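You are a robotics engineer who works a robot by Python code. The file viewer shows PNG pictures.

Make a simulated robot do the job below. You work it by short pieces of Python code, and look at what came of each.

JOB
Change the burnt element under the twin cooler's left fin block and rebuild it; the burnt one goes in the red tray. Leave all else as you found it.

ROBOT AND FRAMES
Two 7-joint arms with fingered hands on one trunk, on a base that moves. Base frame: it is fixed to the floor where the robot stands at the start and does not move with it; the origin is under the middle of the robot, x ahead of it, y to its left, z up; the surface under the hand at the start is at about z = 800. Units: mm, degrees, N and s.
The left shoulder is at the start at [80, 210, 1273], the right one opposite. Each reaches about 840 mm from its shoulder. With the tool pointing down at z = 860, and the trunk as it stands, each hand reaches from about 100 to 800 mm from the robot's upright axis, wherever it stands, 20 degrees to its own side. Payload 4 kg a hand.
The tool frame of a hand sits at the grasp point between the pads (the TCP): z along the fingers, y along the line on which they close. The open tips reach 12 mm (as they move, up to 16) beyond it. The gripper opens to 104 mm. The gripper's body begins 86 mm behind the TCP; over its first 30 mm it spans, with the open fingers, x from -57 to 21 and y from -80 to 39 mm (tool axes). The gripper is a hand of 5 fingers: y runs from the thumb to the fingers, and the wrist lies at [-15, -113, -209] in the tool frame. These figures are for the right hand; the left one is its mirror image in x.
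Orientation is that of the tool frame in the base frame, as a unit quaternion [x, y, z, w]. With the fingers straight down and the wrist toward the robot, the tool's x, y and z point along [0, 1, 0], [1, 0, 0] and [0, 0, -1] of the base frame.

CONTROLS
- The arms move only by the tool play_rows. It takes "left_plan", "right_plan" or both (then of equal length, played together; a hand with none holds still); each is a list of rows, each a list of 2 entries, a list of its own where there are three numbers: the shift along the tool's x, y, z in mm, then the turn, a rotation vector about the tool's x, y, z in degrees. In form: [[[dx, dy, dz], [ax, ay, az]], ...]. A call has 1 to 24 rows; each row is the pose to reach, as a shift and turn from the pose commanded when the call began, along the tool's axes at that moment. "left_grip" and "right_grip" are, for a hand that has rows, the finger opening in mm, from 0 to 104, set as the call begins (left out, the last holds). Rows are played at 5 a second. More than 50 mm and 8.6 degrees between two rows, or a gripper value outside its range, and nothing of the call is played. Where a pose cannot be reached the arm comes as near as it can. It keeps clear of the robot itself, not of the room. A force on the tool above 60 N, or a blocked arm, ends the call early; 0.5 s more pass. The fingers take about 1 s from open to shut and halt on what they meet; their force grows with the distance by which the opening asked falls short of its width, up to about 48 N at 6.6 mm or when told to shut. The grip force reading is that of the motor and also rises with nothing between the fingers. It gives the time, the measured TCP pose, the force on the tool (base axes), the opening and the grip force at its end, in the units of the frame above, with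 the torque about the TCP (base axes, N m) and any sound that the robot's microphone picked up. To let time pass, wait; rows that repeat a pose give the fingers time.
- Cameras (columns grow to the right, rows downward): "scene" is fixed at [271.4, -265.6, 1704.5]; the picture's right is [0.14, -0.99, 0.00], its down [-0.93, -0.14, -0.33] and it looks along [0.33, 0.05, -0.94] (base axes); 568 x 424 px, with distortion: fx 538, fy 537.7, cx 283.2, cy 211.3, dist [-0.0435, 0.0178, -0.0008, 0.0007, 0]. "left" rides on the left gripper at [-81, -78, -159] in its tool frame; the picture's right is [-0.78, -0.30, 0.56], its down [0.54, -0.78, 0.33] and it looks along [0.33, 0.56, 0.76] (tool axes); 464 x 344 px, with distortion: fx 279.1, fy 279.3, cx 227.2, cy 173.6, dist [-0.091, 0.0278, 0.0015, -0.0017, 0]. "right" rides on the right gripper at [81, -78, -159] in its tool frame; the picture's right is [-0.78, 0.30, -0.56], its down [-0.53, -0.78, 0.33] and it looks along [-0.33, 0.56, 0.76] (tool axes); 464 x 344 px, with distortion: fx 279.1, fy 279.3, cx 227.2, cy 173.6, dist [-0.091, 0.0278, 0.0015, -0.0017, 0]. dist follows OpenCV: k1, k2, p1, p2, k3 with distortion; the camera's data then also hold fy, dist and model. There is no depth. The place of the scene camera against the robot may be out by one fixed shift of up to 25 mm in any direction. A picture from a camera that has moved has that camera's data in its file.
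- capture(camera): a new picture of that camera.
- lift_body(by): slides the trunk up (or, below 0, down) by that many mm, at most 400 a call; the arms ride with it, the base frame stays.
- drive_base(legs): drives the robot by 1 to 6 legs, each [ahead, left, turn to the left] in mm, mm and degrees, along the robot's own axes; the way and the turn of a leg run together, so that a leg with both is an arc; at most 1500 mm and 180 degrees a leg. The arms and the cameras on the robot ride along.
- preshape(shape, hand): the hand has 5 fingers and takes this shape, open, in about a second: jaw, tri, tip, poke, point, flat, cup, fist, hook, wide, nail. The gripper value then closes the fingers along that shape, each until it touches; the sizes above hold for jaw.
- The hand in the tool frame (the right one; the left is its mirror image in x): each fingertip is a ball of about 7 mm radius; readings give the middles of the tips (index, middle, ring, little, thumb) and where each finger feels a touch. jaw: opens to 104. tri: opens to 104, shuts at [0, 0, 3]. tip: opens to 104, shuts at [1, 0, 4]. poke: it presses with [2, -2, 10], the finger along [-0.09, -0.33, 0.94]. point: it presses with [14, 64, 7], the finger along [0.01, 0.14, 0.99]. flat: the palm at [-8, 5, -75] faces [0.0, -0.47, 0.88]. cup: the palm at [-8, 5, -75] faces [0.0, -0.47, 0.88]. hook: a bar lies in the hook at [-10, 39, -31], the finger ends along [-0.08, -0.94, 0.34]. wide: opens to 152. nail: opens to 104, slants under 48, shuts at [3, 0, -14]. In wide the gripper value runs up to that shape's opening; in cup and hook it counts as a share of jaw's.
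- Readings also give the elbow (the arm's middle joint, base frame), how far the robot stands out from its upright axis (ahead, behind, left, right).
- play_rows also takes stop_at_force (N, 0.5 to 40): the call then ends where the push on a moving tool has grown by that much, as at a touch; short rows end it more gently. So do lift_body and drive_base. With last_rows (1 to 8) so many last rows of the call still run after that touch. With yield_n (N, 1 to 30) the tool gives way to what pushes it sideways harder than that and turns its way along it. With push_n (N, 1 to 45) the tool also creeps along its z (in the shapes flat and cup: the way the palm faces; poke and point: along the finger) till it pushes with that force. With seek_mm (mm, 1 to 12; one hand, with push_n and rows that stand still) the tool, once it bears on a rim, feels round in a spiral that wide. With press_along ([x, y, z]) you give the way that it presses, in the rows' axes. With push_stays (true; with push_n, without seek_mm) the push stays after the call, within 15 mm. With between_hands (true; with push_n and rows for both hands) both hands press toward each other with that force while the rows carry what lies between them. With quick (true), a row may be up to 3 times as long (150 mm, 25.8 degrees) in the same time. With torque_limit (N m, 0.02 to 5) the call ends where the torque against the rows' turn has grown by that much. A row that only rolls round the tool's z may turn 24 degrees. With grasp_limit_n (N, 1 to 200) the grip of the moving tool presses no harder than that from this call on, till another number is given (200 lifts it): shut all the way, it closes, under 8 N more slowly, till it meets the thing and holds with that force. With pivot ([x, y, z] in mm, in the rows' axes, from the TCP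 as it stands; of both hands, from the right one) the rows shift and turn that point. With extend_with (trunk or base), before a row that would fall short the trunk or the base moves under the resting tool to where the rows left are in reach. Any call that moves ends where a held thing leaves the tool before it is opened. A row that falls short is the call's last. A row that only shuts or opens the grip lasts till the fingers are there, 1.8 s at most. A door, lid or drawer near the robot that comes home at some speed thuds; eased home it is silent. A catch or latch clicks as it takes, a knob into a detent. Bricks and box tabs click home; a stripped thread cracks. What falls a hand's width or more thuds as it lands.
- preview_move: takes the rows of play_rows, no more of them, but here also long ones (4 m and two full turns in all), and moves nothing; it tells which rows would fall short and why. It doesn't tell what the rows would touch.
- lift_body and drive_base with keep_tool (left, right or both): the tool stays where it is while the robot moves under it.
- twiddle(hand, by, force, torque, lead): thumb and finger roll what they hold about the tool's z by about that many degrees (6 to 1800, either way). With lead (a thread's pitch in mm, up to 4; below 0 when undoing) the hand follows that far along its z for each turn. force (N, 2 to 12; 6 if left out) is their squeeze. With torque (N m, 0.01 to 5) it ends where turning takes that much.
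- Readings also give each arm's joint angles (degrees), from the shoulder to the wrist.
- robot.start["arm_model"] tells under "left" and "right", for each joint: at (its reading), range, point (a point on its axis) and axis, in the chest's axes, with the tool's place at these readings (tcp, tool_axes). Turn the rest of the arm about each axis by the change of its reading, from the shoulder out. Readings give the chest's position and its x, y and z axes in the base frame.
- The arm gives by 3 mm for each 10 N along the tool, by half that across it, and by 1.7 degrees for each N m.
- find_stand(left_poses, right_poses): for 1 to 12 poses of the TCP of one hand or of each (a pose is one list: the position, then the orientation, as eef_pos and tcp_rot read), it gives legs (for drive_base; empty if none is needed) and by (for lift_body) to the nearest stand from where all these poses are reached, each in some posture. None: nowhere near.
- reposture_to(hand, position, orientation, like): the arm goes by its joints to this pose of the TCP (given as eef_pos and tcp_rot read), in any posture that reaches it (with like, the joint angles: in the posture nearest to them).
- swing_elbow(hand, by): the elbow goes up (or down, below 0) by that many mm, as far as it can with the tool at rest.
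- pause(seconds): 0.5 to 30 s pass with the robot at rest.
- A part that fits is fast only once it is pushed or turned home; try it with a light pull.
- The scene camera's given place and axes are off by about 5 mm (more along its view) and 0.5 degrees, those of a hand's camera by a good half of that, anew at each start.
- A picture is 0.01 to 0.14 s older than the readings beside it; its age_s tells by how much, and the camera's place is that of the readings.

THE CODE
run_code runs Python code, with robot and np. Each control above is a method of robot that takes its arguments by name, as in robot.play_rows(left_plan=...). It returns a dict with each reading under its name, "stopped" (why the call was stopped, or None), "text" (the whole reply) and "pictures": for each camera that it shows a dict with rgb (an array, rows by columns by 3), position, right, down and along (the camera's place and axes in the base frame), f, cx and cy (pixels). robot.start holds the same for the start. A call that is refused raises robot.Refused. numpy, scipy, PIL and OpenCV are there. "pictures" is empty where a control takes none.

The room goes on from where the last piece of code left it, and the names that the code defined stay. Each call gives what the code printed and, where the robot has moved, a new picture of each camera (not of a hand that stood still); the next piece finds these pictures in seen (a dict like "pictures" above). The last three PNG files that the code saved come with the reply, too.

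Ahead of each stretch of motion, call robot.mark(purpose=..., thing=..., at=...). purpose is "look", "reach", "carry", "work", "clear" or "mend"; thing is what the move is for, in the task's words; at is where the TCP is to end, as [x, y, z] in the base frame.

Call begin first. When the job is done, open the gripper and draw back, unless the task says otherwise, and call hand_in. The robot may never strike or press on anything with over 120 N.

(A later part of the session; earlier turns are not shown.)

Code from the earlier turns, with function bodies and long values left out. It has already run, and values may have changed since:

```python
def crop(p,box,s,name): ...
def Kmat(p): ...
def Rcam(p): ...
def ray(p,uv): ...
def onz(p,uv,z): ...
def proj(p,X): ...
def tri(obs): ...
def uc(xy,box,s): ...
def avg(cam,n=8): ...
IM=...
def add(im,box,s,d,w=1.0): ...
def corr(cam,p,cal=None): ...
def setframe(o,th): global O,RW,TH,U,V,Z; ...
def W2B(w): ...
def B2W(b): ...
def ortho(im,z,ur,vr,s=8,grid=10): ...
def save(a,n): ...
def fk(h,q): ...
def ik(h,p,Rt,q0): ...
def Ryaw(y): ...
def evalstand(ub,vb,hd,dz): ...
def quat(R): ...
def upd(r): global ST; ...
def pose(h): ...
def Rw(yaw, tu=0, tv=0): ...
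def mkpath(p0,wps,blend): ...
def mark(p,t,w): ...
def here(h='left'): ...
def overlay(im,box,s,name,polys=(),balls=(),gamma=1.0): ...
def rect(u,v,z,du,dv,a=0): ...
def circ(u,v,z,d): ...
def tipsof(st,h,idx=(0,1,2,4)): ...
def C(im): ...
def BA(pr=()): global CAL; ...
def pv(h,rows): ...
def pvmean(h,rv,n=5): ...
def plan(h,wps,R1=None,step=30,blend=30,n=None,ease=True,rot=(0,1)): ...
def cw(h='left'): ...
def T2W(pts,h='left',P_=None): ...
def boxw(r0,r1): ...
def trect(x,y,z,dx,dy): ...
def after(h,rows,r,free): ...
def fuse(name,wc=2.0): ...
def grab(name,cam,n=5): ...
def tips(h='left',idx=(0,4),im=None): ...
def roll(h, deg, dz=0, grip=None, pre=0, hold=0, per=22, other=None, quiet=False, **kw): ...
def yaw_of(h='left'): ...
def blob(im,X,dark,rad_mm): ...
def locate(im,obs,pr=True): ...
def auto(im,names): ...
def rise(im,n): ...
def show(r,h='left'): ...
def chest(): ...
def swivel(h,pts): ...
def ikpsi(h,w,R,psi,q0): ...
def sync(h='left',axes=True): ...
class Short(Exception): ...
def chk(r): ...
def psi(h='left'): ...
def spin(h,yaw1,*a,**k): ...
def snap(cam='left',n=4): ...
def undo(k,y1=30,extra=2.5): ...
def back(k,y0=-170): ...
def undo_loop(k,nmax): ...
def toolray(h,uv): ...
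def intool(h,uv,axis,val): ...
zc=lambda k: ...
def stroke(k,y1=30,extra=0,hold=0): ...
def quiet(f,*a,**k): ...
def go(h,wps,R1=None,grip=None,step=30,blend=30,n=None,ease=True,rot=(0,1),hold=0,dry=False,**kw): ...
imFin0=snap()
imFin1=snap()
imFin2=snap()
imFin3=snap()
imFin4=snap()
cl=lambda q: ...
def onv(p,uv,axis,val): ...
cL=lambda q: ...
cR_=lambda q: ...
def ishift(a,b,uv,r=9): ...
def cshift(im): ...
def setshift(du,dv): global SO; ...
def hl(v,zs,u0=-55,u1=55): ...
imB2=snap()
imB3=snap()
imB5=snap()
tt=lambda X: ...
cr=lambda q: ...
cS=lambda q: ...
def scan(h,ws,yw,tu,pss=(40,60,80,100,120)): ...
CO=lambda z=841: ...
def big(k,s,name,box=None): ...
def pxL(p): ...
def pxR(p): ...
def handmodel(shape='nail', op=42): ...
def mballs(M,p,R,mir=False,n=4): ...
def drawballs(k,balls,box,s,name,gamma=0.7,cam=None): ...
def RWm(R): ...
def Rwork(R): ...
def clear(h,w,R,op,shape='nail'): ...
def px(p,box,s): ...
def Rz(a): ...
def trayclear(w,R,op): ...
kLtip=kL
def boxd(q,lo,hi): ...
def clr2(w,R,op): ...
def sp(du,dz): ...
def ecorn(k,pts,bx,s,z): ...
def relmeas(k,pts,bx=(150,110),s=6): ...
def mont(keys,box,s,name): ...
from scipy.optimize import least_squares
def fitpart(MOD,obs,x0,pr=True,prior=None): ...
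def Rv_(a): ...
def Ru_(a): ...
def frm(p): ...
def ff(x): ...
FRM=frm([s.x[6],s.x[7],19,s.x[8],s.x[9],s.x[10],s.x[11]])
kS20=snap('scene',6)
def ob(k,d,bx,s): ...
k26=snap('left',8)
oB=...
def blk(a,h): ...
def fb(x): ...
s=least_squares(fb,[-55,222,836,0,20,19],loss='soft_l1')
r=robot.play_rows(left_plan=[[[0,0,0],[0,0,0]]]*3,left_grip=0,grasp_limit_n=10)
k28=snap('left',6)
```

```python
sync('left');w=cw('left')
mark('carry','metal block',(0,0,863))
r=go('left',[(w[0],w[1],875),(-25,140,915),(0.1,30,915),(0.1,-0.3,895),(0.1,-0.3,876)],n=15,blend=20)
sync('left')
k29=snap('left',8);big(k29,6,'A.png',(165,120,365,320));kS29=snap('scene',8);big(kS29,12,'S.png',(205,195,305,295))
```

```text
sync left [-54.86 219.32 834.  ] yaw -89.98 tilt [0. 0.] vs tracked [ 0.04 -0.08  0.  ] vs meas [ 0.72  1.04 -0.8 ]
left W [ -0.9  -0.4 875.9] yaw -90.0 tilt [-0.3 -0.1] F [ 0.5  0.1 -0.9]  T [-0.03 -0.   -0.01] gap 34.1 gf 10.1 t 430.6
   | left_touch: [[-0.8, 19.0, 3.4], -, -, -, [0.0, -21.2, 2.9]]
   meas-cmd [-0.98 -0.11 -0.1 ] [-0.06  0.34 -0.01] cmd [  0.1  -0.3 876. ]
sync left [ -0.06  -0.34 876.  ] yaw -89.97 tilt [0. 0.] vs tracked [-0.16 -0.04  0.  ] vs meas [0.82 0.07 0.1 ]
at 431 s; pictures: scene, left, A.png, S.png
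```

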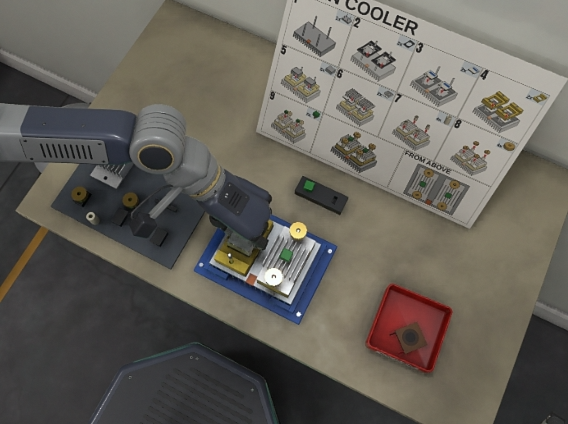

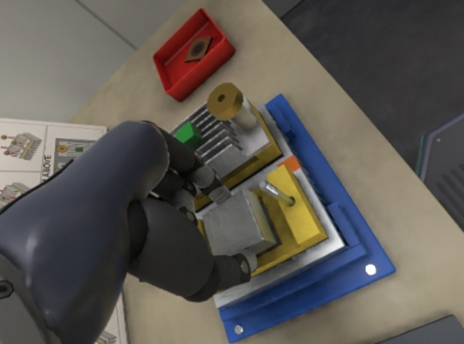

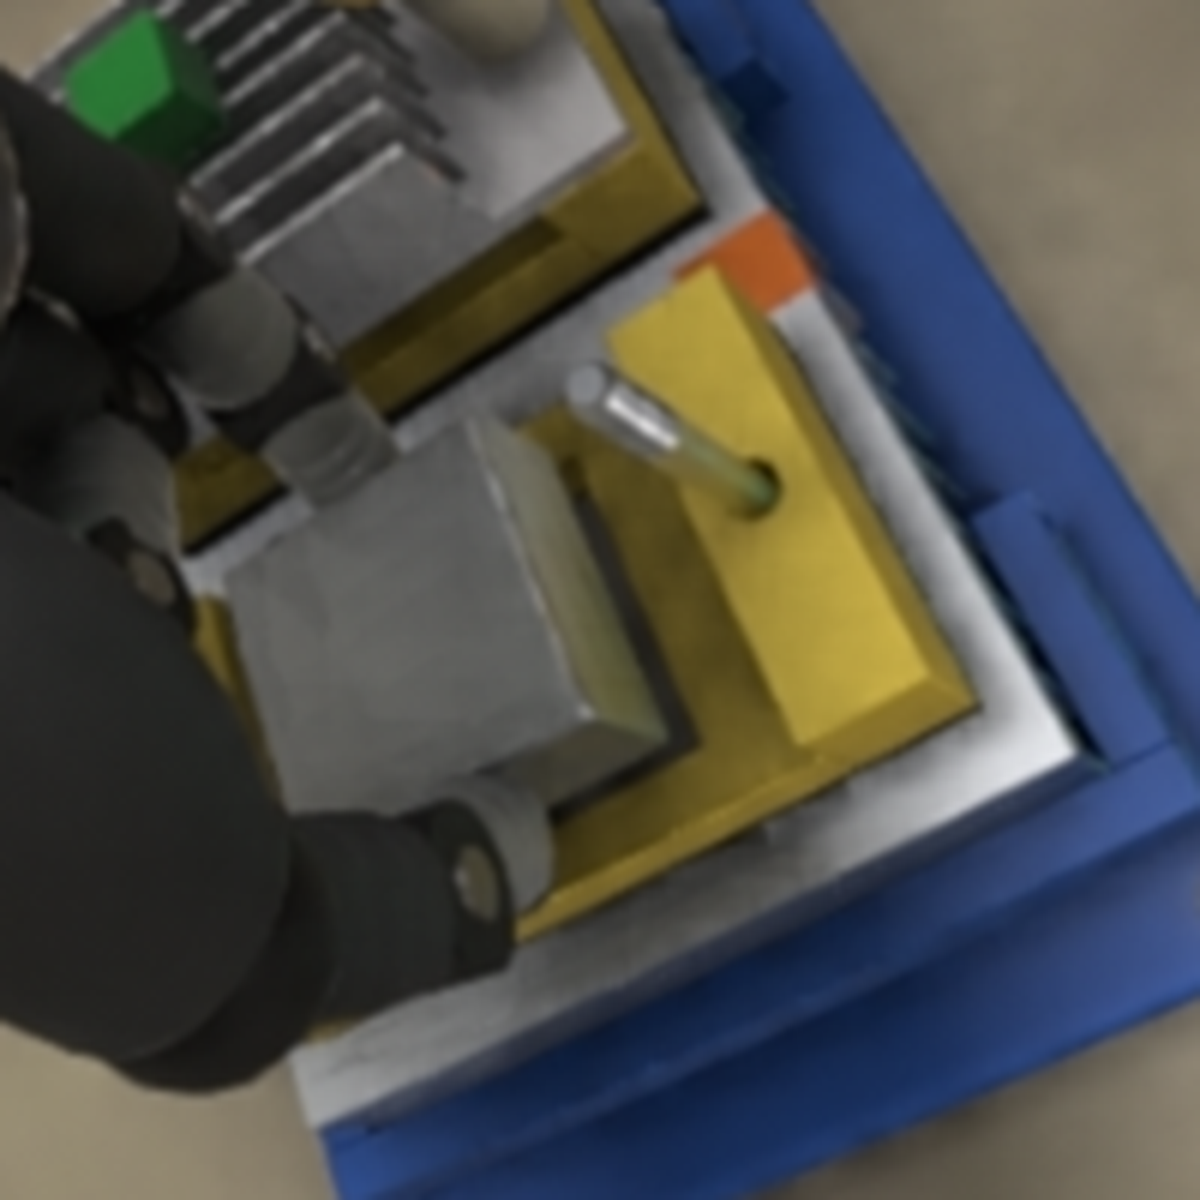

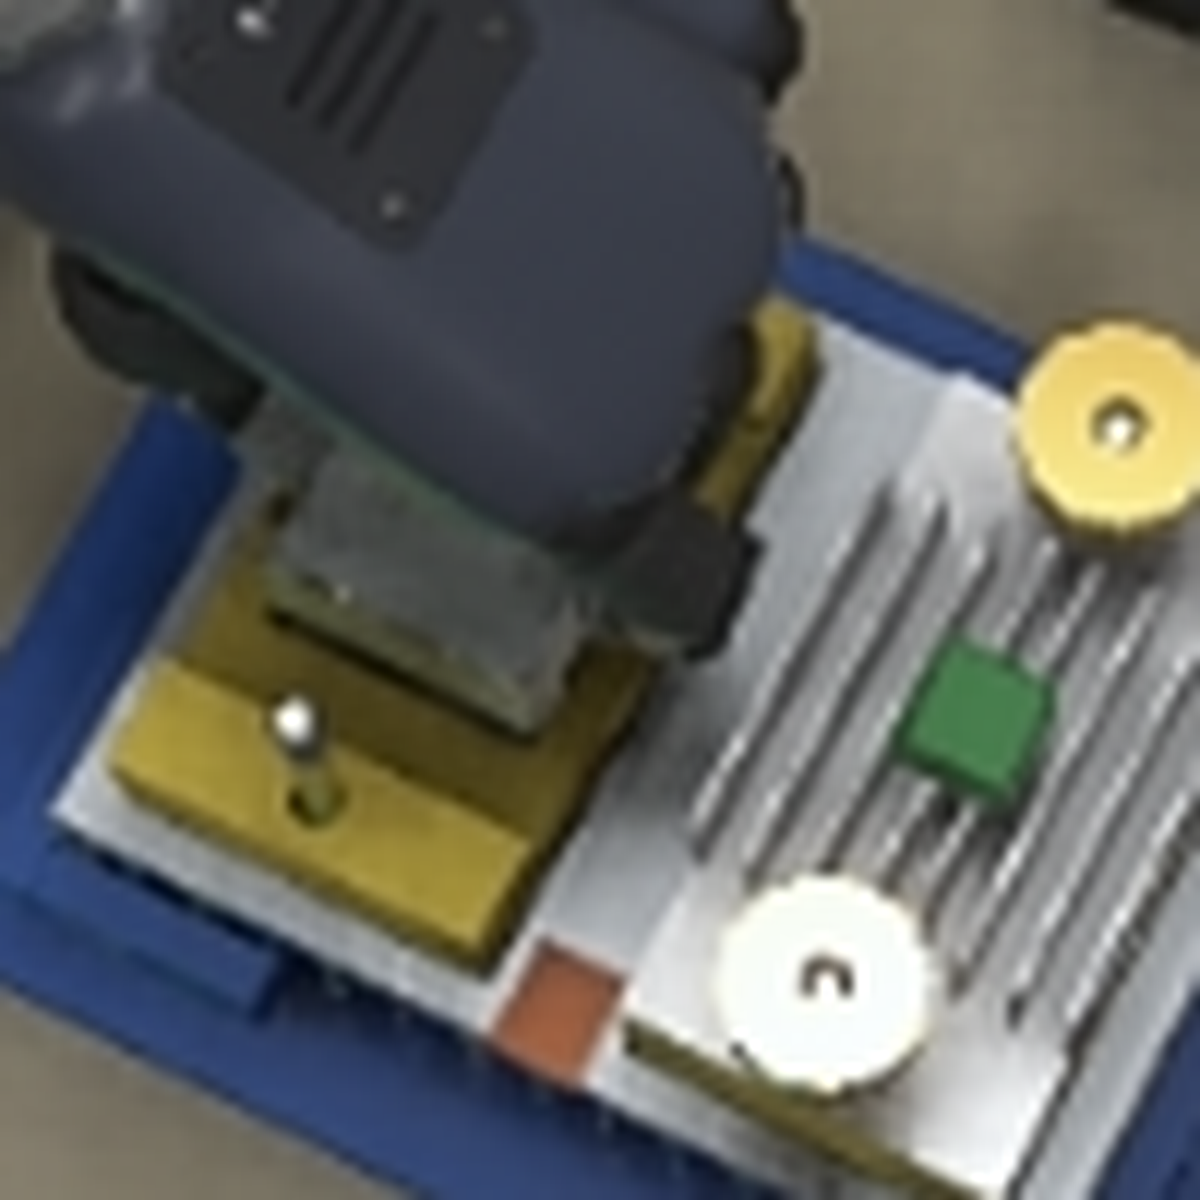

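```python
t29=auto(k29,['scrFL','scrBL','orange'])
bx=(165,120)
FRM['FLb']=(-49.11,28.16,0)
oF=ob(k29,{'wFL':(700,746),'wFR':(577,457),'FL':(927,671),'FLi':(793,742),'FR':(714,264),'FRi':(607,331),'FLb':(980,704),'hF':(755,490)},bx,6)
xw=fitpart(FRM,oF,[0,0,840.5,0,0,0],prior=[5,5,.3,.1,.1,3])
BLK=blk(19.8,18.5)
oB2=ob(k29,{'FL':(586,715),'FR':(470,415),'BR':(222,572),'FLb':(668,735)},bx,6)
xb=fitpart(BLK,oB2,[0,0,t29[2]-0.2,0,0,0],prior=[5,5,.4,1,1,3])
xb=fitpart(BLK,oB2,[0,0,t29[2]-0.2,0,0,0],prior=[5,5,3,3,3,3])
for zb in(856,857,858): print(zb,relmeas(k29,{'FLb':((668,735),zb)},bx,6))
for zw in(851,852): print(zw,relmeas(k29,{'wFL':((700,746),zw),'wFR':((577,457),zw)},bx,6))
big(k29,14,'A.png',(225,175,305,265));big(imB2,14,'B.png',(225,175,305,265));big(k28,14,'C.png',(225,175,305,265))
```

```text
3 features
L_111 located TCP [ -0.01  -0.56 875.93] shift [ 0.44  0.03 -0.27] res [ 1.  -0.4 -0.1 -0.2 -1.1  2.5]
pose [  0.46  -0.56 840.1    0.1   -0.01  -0.21] res [ 0.2 -0.3 -0.3 -0.8  0.4  0.8  0.8  0.6 -0.1 -0.4 -0.2  0.  -0.3  0.  -0.5 -0.1  0.  -0.  -0.4  0.3 -0.  -0. ]
pose [  1.38  -0.33 875.2    0.88   1.81  -0.34] res [ 0.3 -0.  -0.2 -1.2 -0.2  0.1 -0.   0.7  0.1 -0.  -0.4  0.3  0.5 -0. ]
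pose [  2.58  -1.49 872.37  -0.12   1.7   -0.44] res [ 0.4  0.  -0.2 -0.6  0.3  0.1 -0.4  0.3  0.2 -0.1 -0.3 -0.   0.2 -0. ]
856 {'FLb': array([-18.53199946,  18.8910641 , 856.        ])}
857 {'FLb': array([-18.87884023,  19.21967956, 857.        ])}
858 {'FLb': array([-19.225681  ,  19.54829502, 858.        ])}
851 {'wFL': array([-19.85880235,  20.18248979, 851.        ]), 'wFR': array([-20.18662544, -20.10534822, 851.        ])}
852 {'wFL': array([-20.18886221,  20.49501785, 852.        ]), 'wFR': array([-20.51488812, -19.57195603, 852.        ])}
at 431 s; pictures: A.png, B.png, C.png
```

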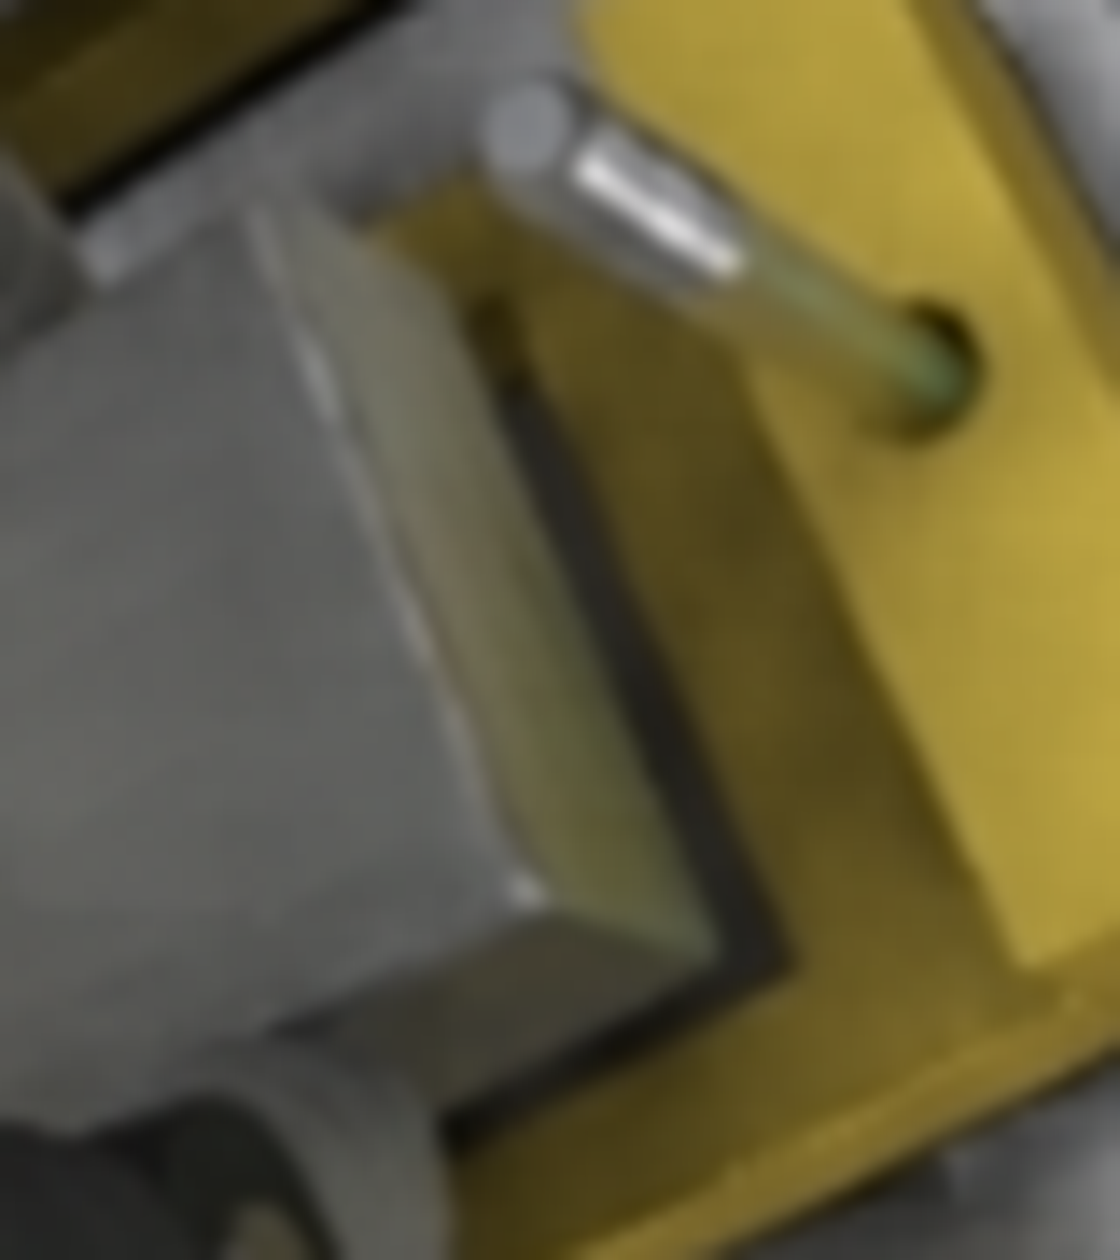

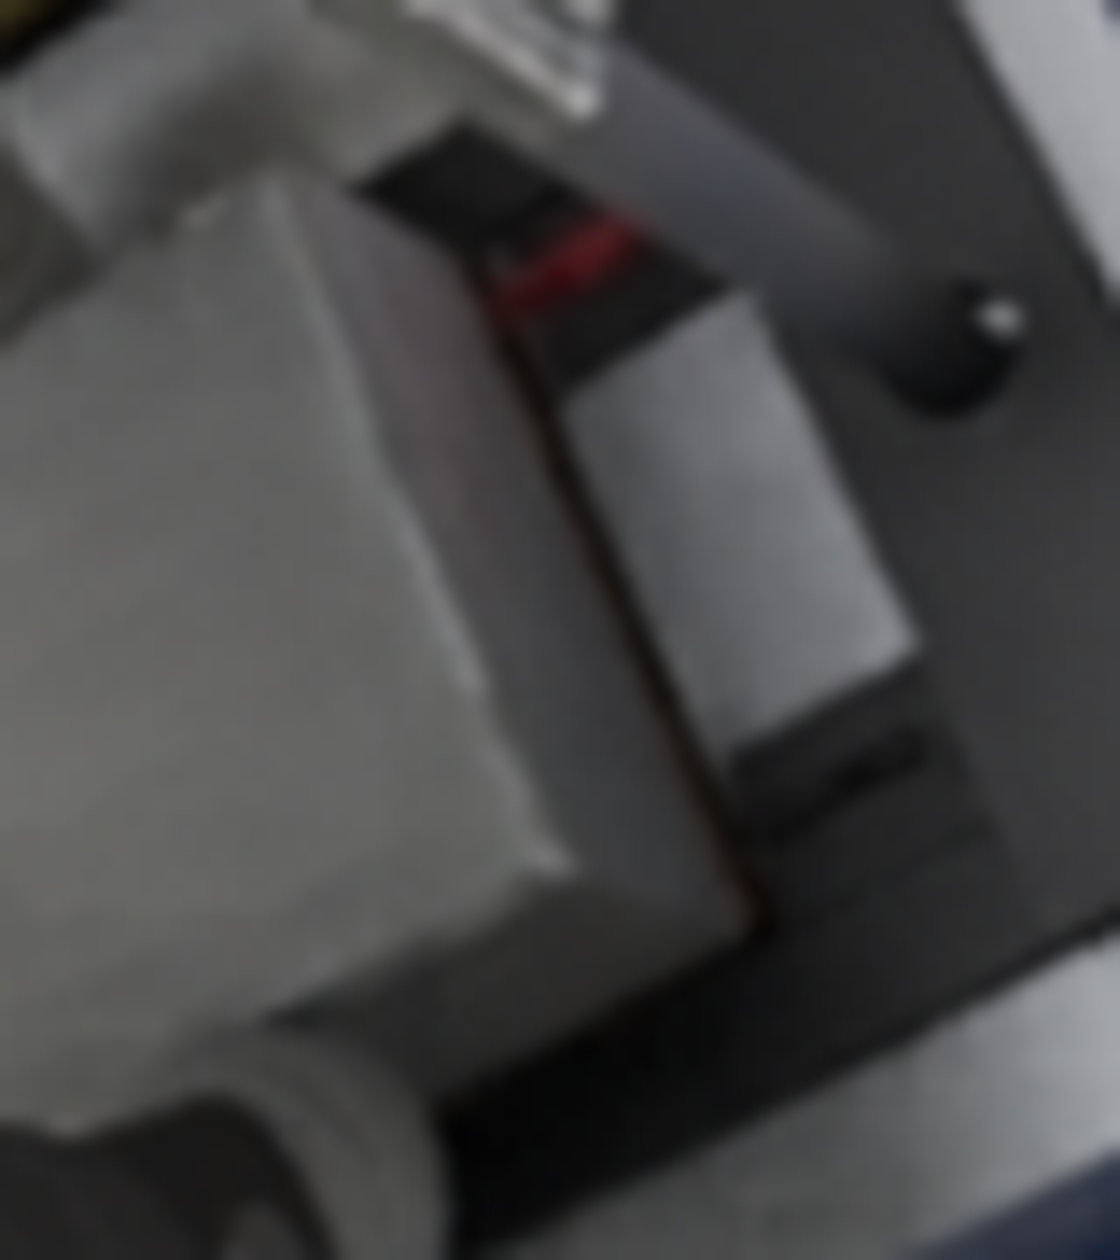

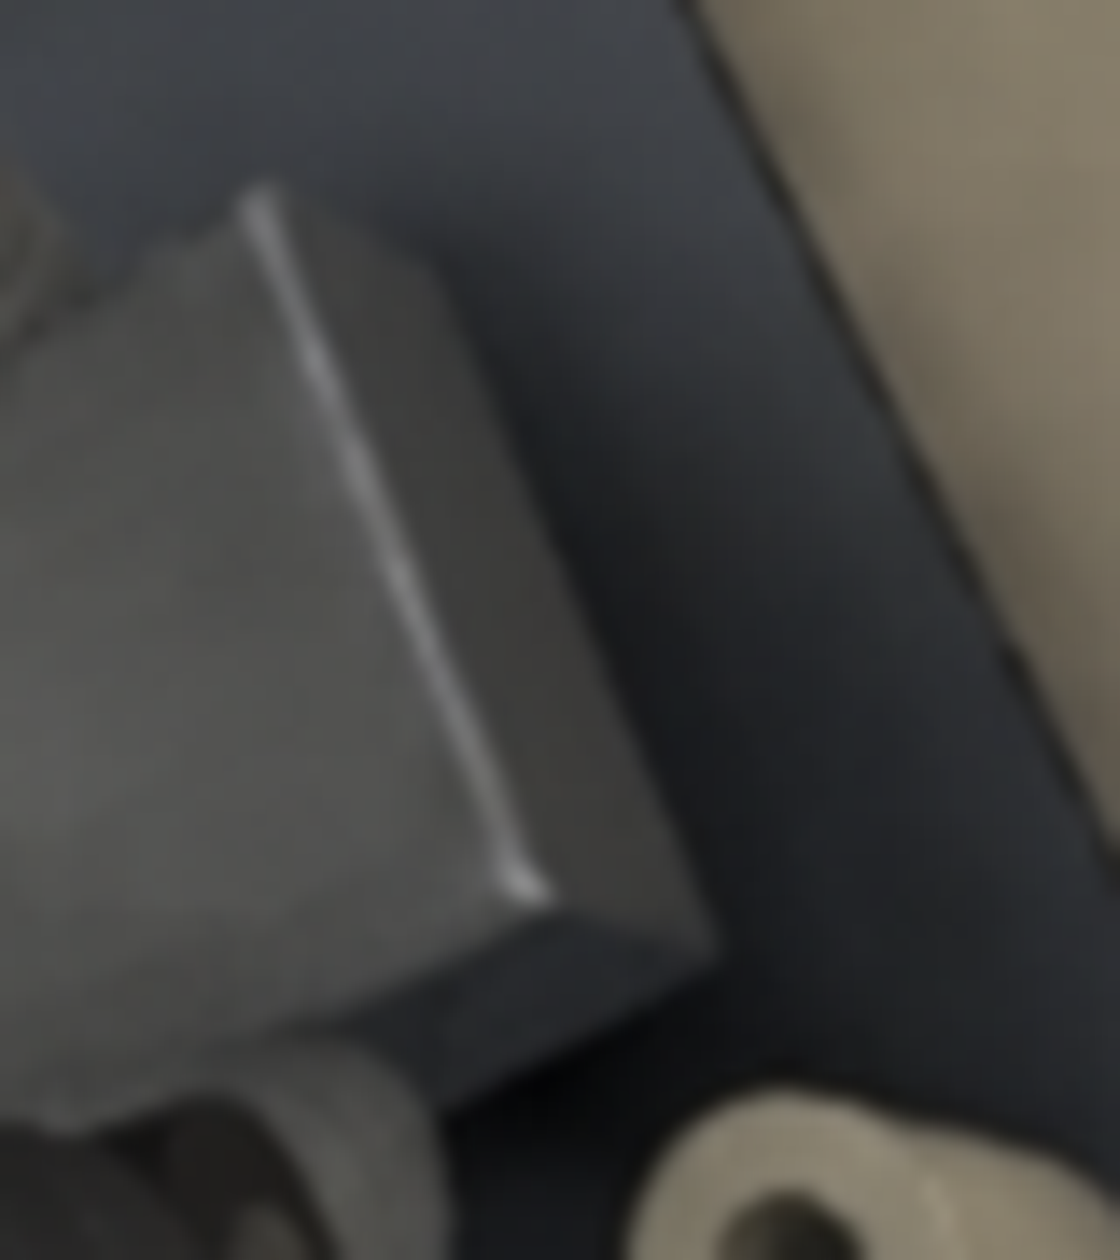

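```python
r=go('left',[(-0.4,0.05,874),(-0.4,0.05,861)],n=8,ease=False,blend=0.5,stop_at_force=2.0)
sync('left')
k30=snap('left',8);big(k30,6,'A.png',(165,120,365,320))
```

```text
left W [  0.   -0.2 865.1] yaw -90.0 tilt [-0.2 -0.2] F [ 0.5 -0.5 -1.6]  T [-0.05  0.    0.03] gap 34.0 gf 9.9 t 432.7
   | left_touch: [[0.4, 18.6, 3.8], -, -, -, [-0.2, -20.5, 2.3]]
   | stopped in row 8 (left hand): the force on the tool changed by as much as was asked; the commanded pose now lies on the row's line, as far along as the tool got
   meas-cmd [ 0.41 -0.27 -0.  ] [-0.15  0.21 -0.02] cmd [ -0.4   0.  865.1]
sync left [ -0.31   0.14 864.  ] yaw -90.01 tilt [0. 0.] vs tracked [ 0.09  0.09 -1.1 ] vs meas [-0.32  0.36 -1.1 ]
at 433 s; pictures: scene, left, A.png
```

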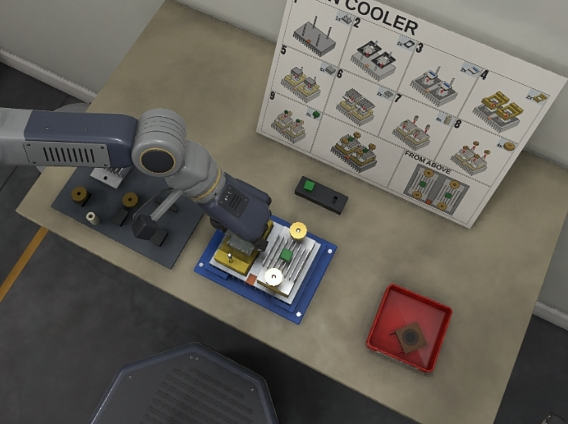

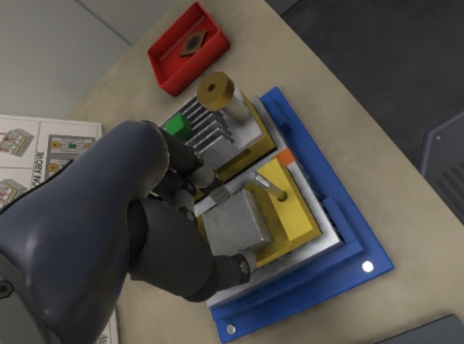

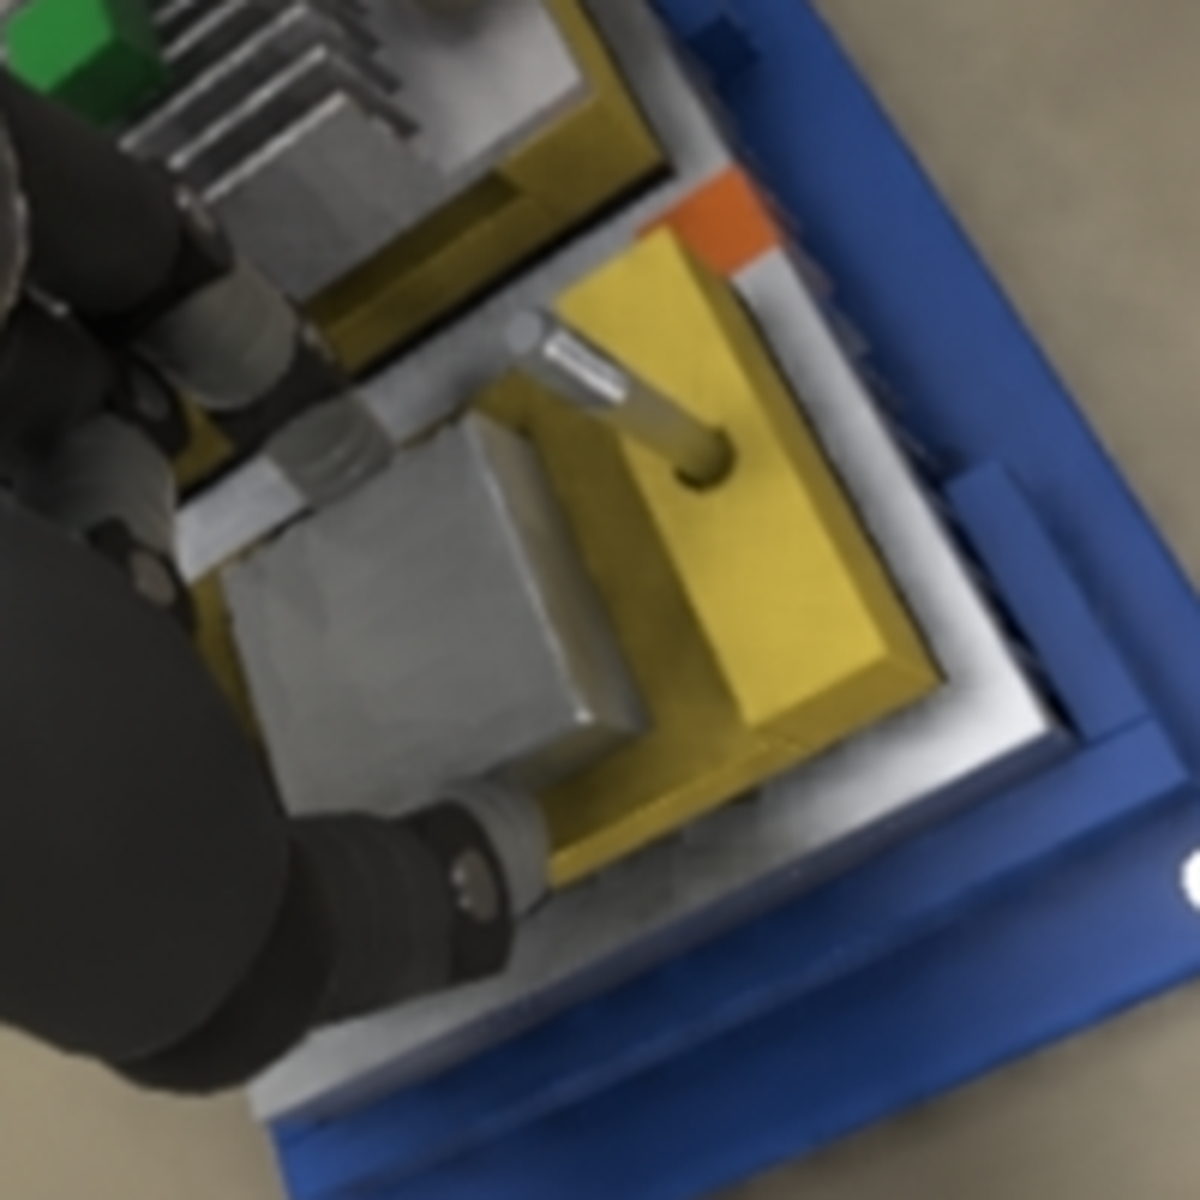

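```python
r=robot.play_rows(left_plan=[[[0,0,0],[0,0,0]]]*6,left_grip=0,grasp_limit_n=1);upd(r);show(r)
print([l for l in r['text'].split('\n') if 'heard' in l])
k31=snap('left',8);mont([k31,k30],(185,165,315,285),5.5,'A.png')
```

```text
left W [ -0.   -0.1 865.3] yaw -90.0 tilt [-0.2 -0.2] F [ 0.2 -0.8 -1. ] Fm [-0.1 -0.6 -0.8] T [-0.03 -0.   -0.03] gap 34.0 gf 1.2 t 434.4
   | left_touch: [[-0.3, 21.3, 6.0], -, -, -, [0.8, -20.0, 3.1]]
[]
at 434 s; pictures: scene, A.png
```

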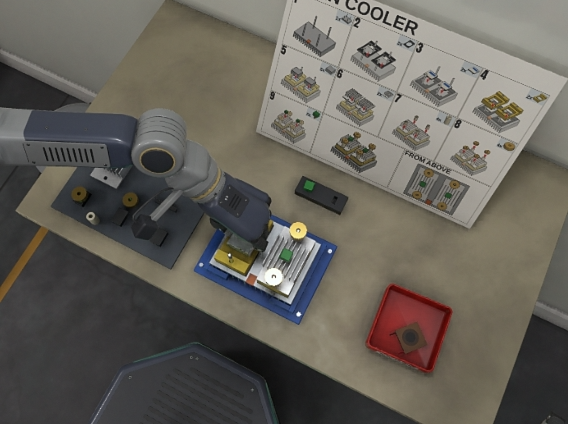

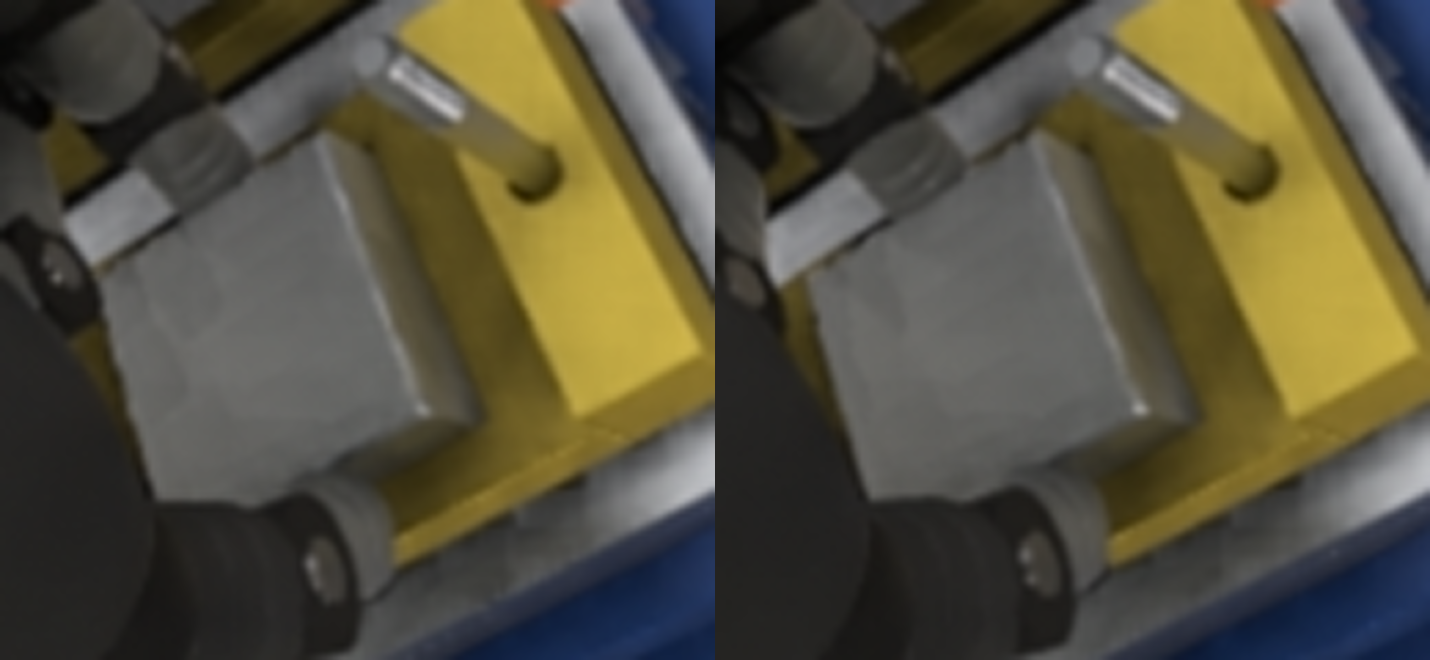

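```python
mark('clear','metal block',(-0.3,0.1,915))
r=robot.play_rows(left_plan=[[[0,0,0],[0,0,0]]]*2,left_grip=43,grasp_limit_n=12);upd(r);show(r)
print([l for l in r['text'].split('\n') if 'heard' in l])
k32=snap('left',8);mont([k32,imB2],(185,165,315,285),5.5,'A.png')
r=go('left',[(-0.3,0.5,918)],n=5)
k33=snap('left',8);big(k33,6,'B.png',(215,150,365,310))
```

```text
left W [ -0.5  -0.4 864.8] yaw -90.0 tilt [-0.2 -0.2] F [-0.7  0.1  0.8] Fm [-0.  -0.1 -0. ] T [-0.   -0.02  0.01] gap 41.8 gf 0.0 t 435.6
[]
left W [ -0.6   2.2 917.7] yaw -90.0 tilt [-0.2 -0.2] F [-0.2 -0.5 -1.3]  T [ 0.03 -0.01  0.01] gap 41.8 gf 0.0 t 436.9
   meas-cmd [-0.3   1.72 -0.3 ] [-0.15  0.21  0.02] cmd [ -0.3   0.5 918. ]
at 437 s; pictures: scene, left, A.png, B.png
```

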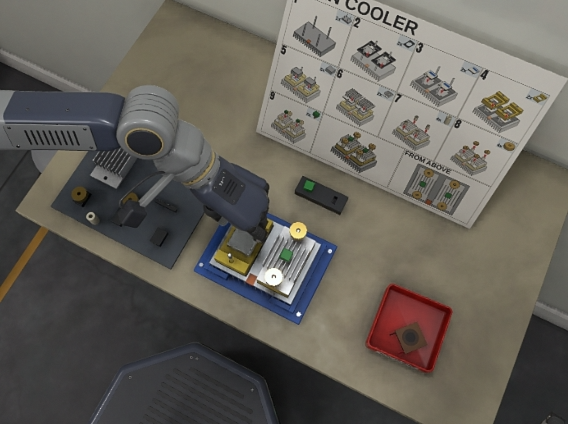

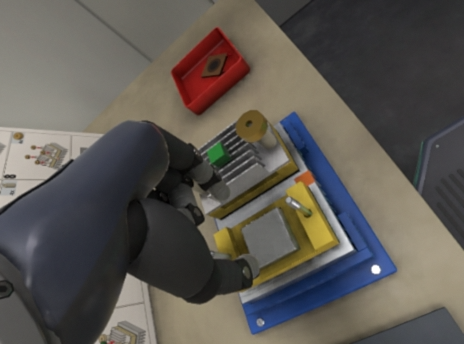

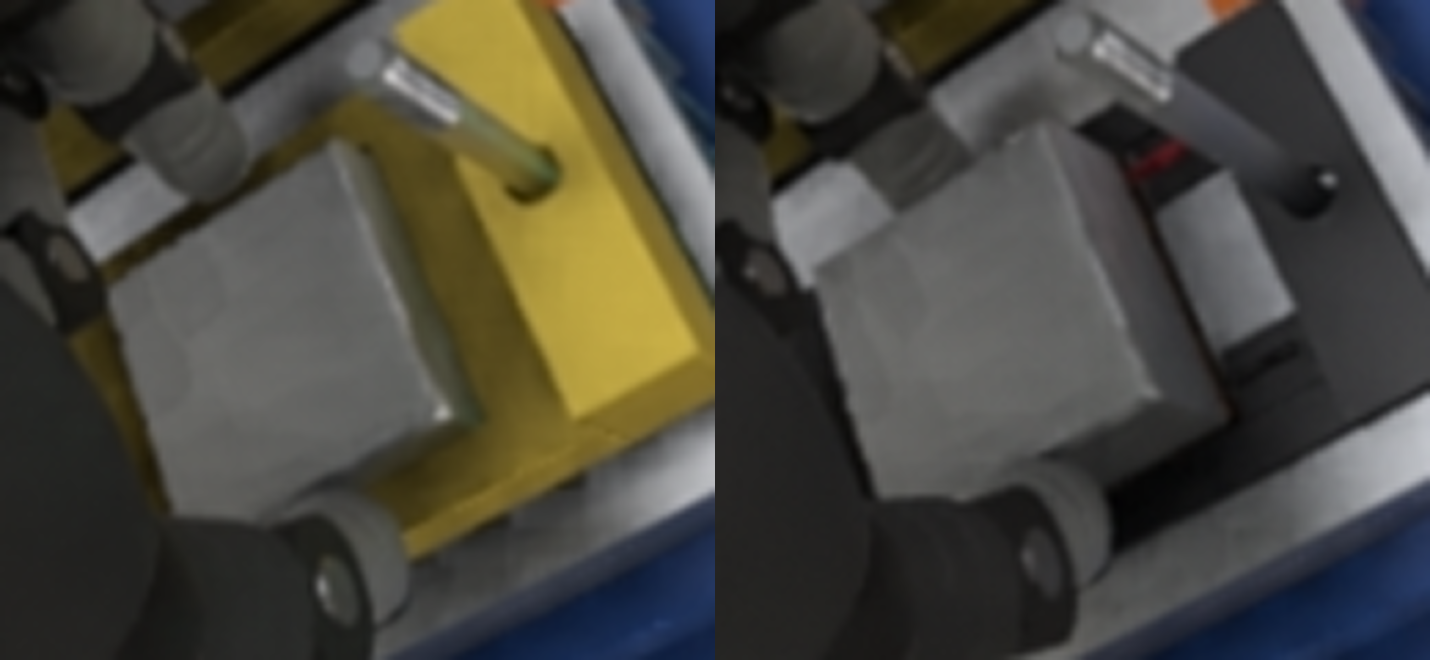

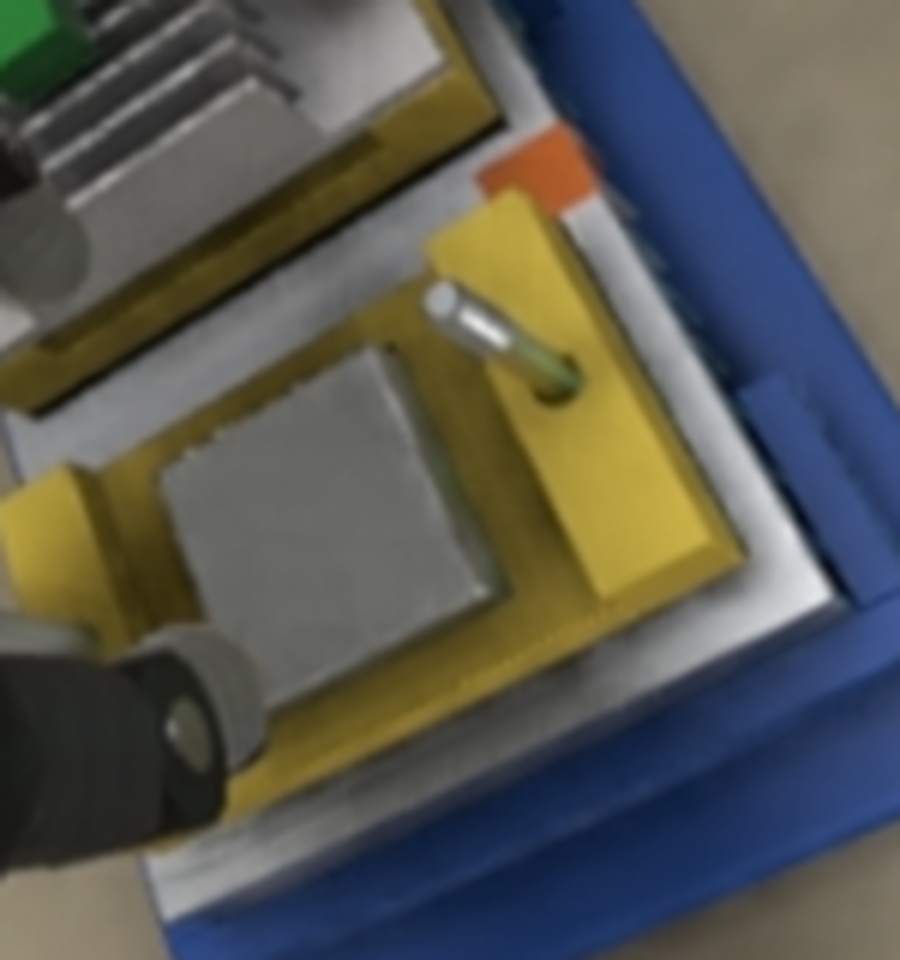

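```python
kS33=snap('scene',8);big(kS33,12,'S.png',(205,195,305,295))
print([ (k,np.round(B2W(IM[k][2][0]),1)) for k in(imFin0,imFin1,imFin2,imFin3,imFin4)])
mont([imFin0,imFin1],(130,100,370,344),3.2,'A.png');mont([imFin2,imFin4],(130,100,370,344),3.2,'B.png')
```

```text
[('L_29', array([  0.9,  -1.2, 884.7])), ('L_30', array([  0.3,  -0.2, 889.6])), ('L_31', array([  0.8,   0.6, 945.4])), ('L_34', array([ 39.4, 278.9, 837.6])), ('L_36', array([ 38.5, 279.3, 836.5]))]
at 437 s; pictures: S.png, A.png, B.png
```

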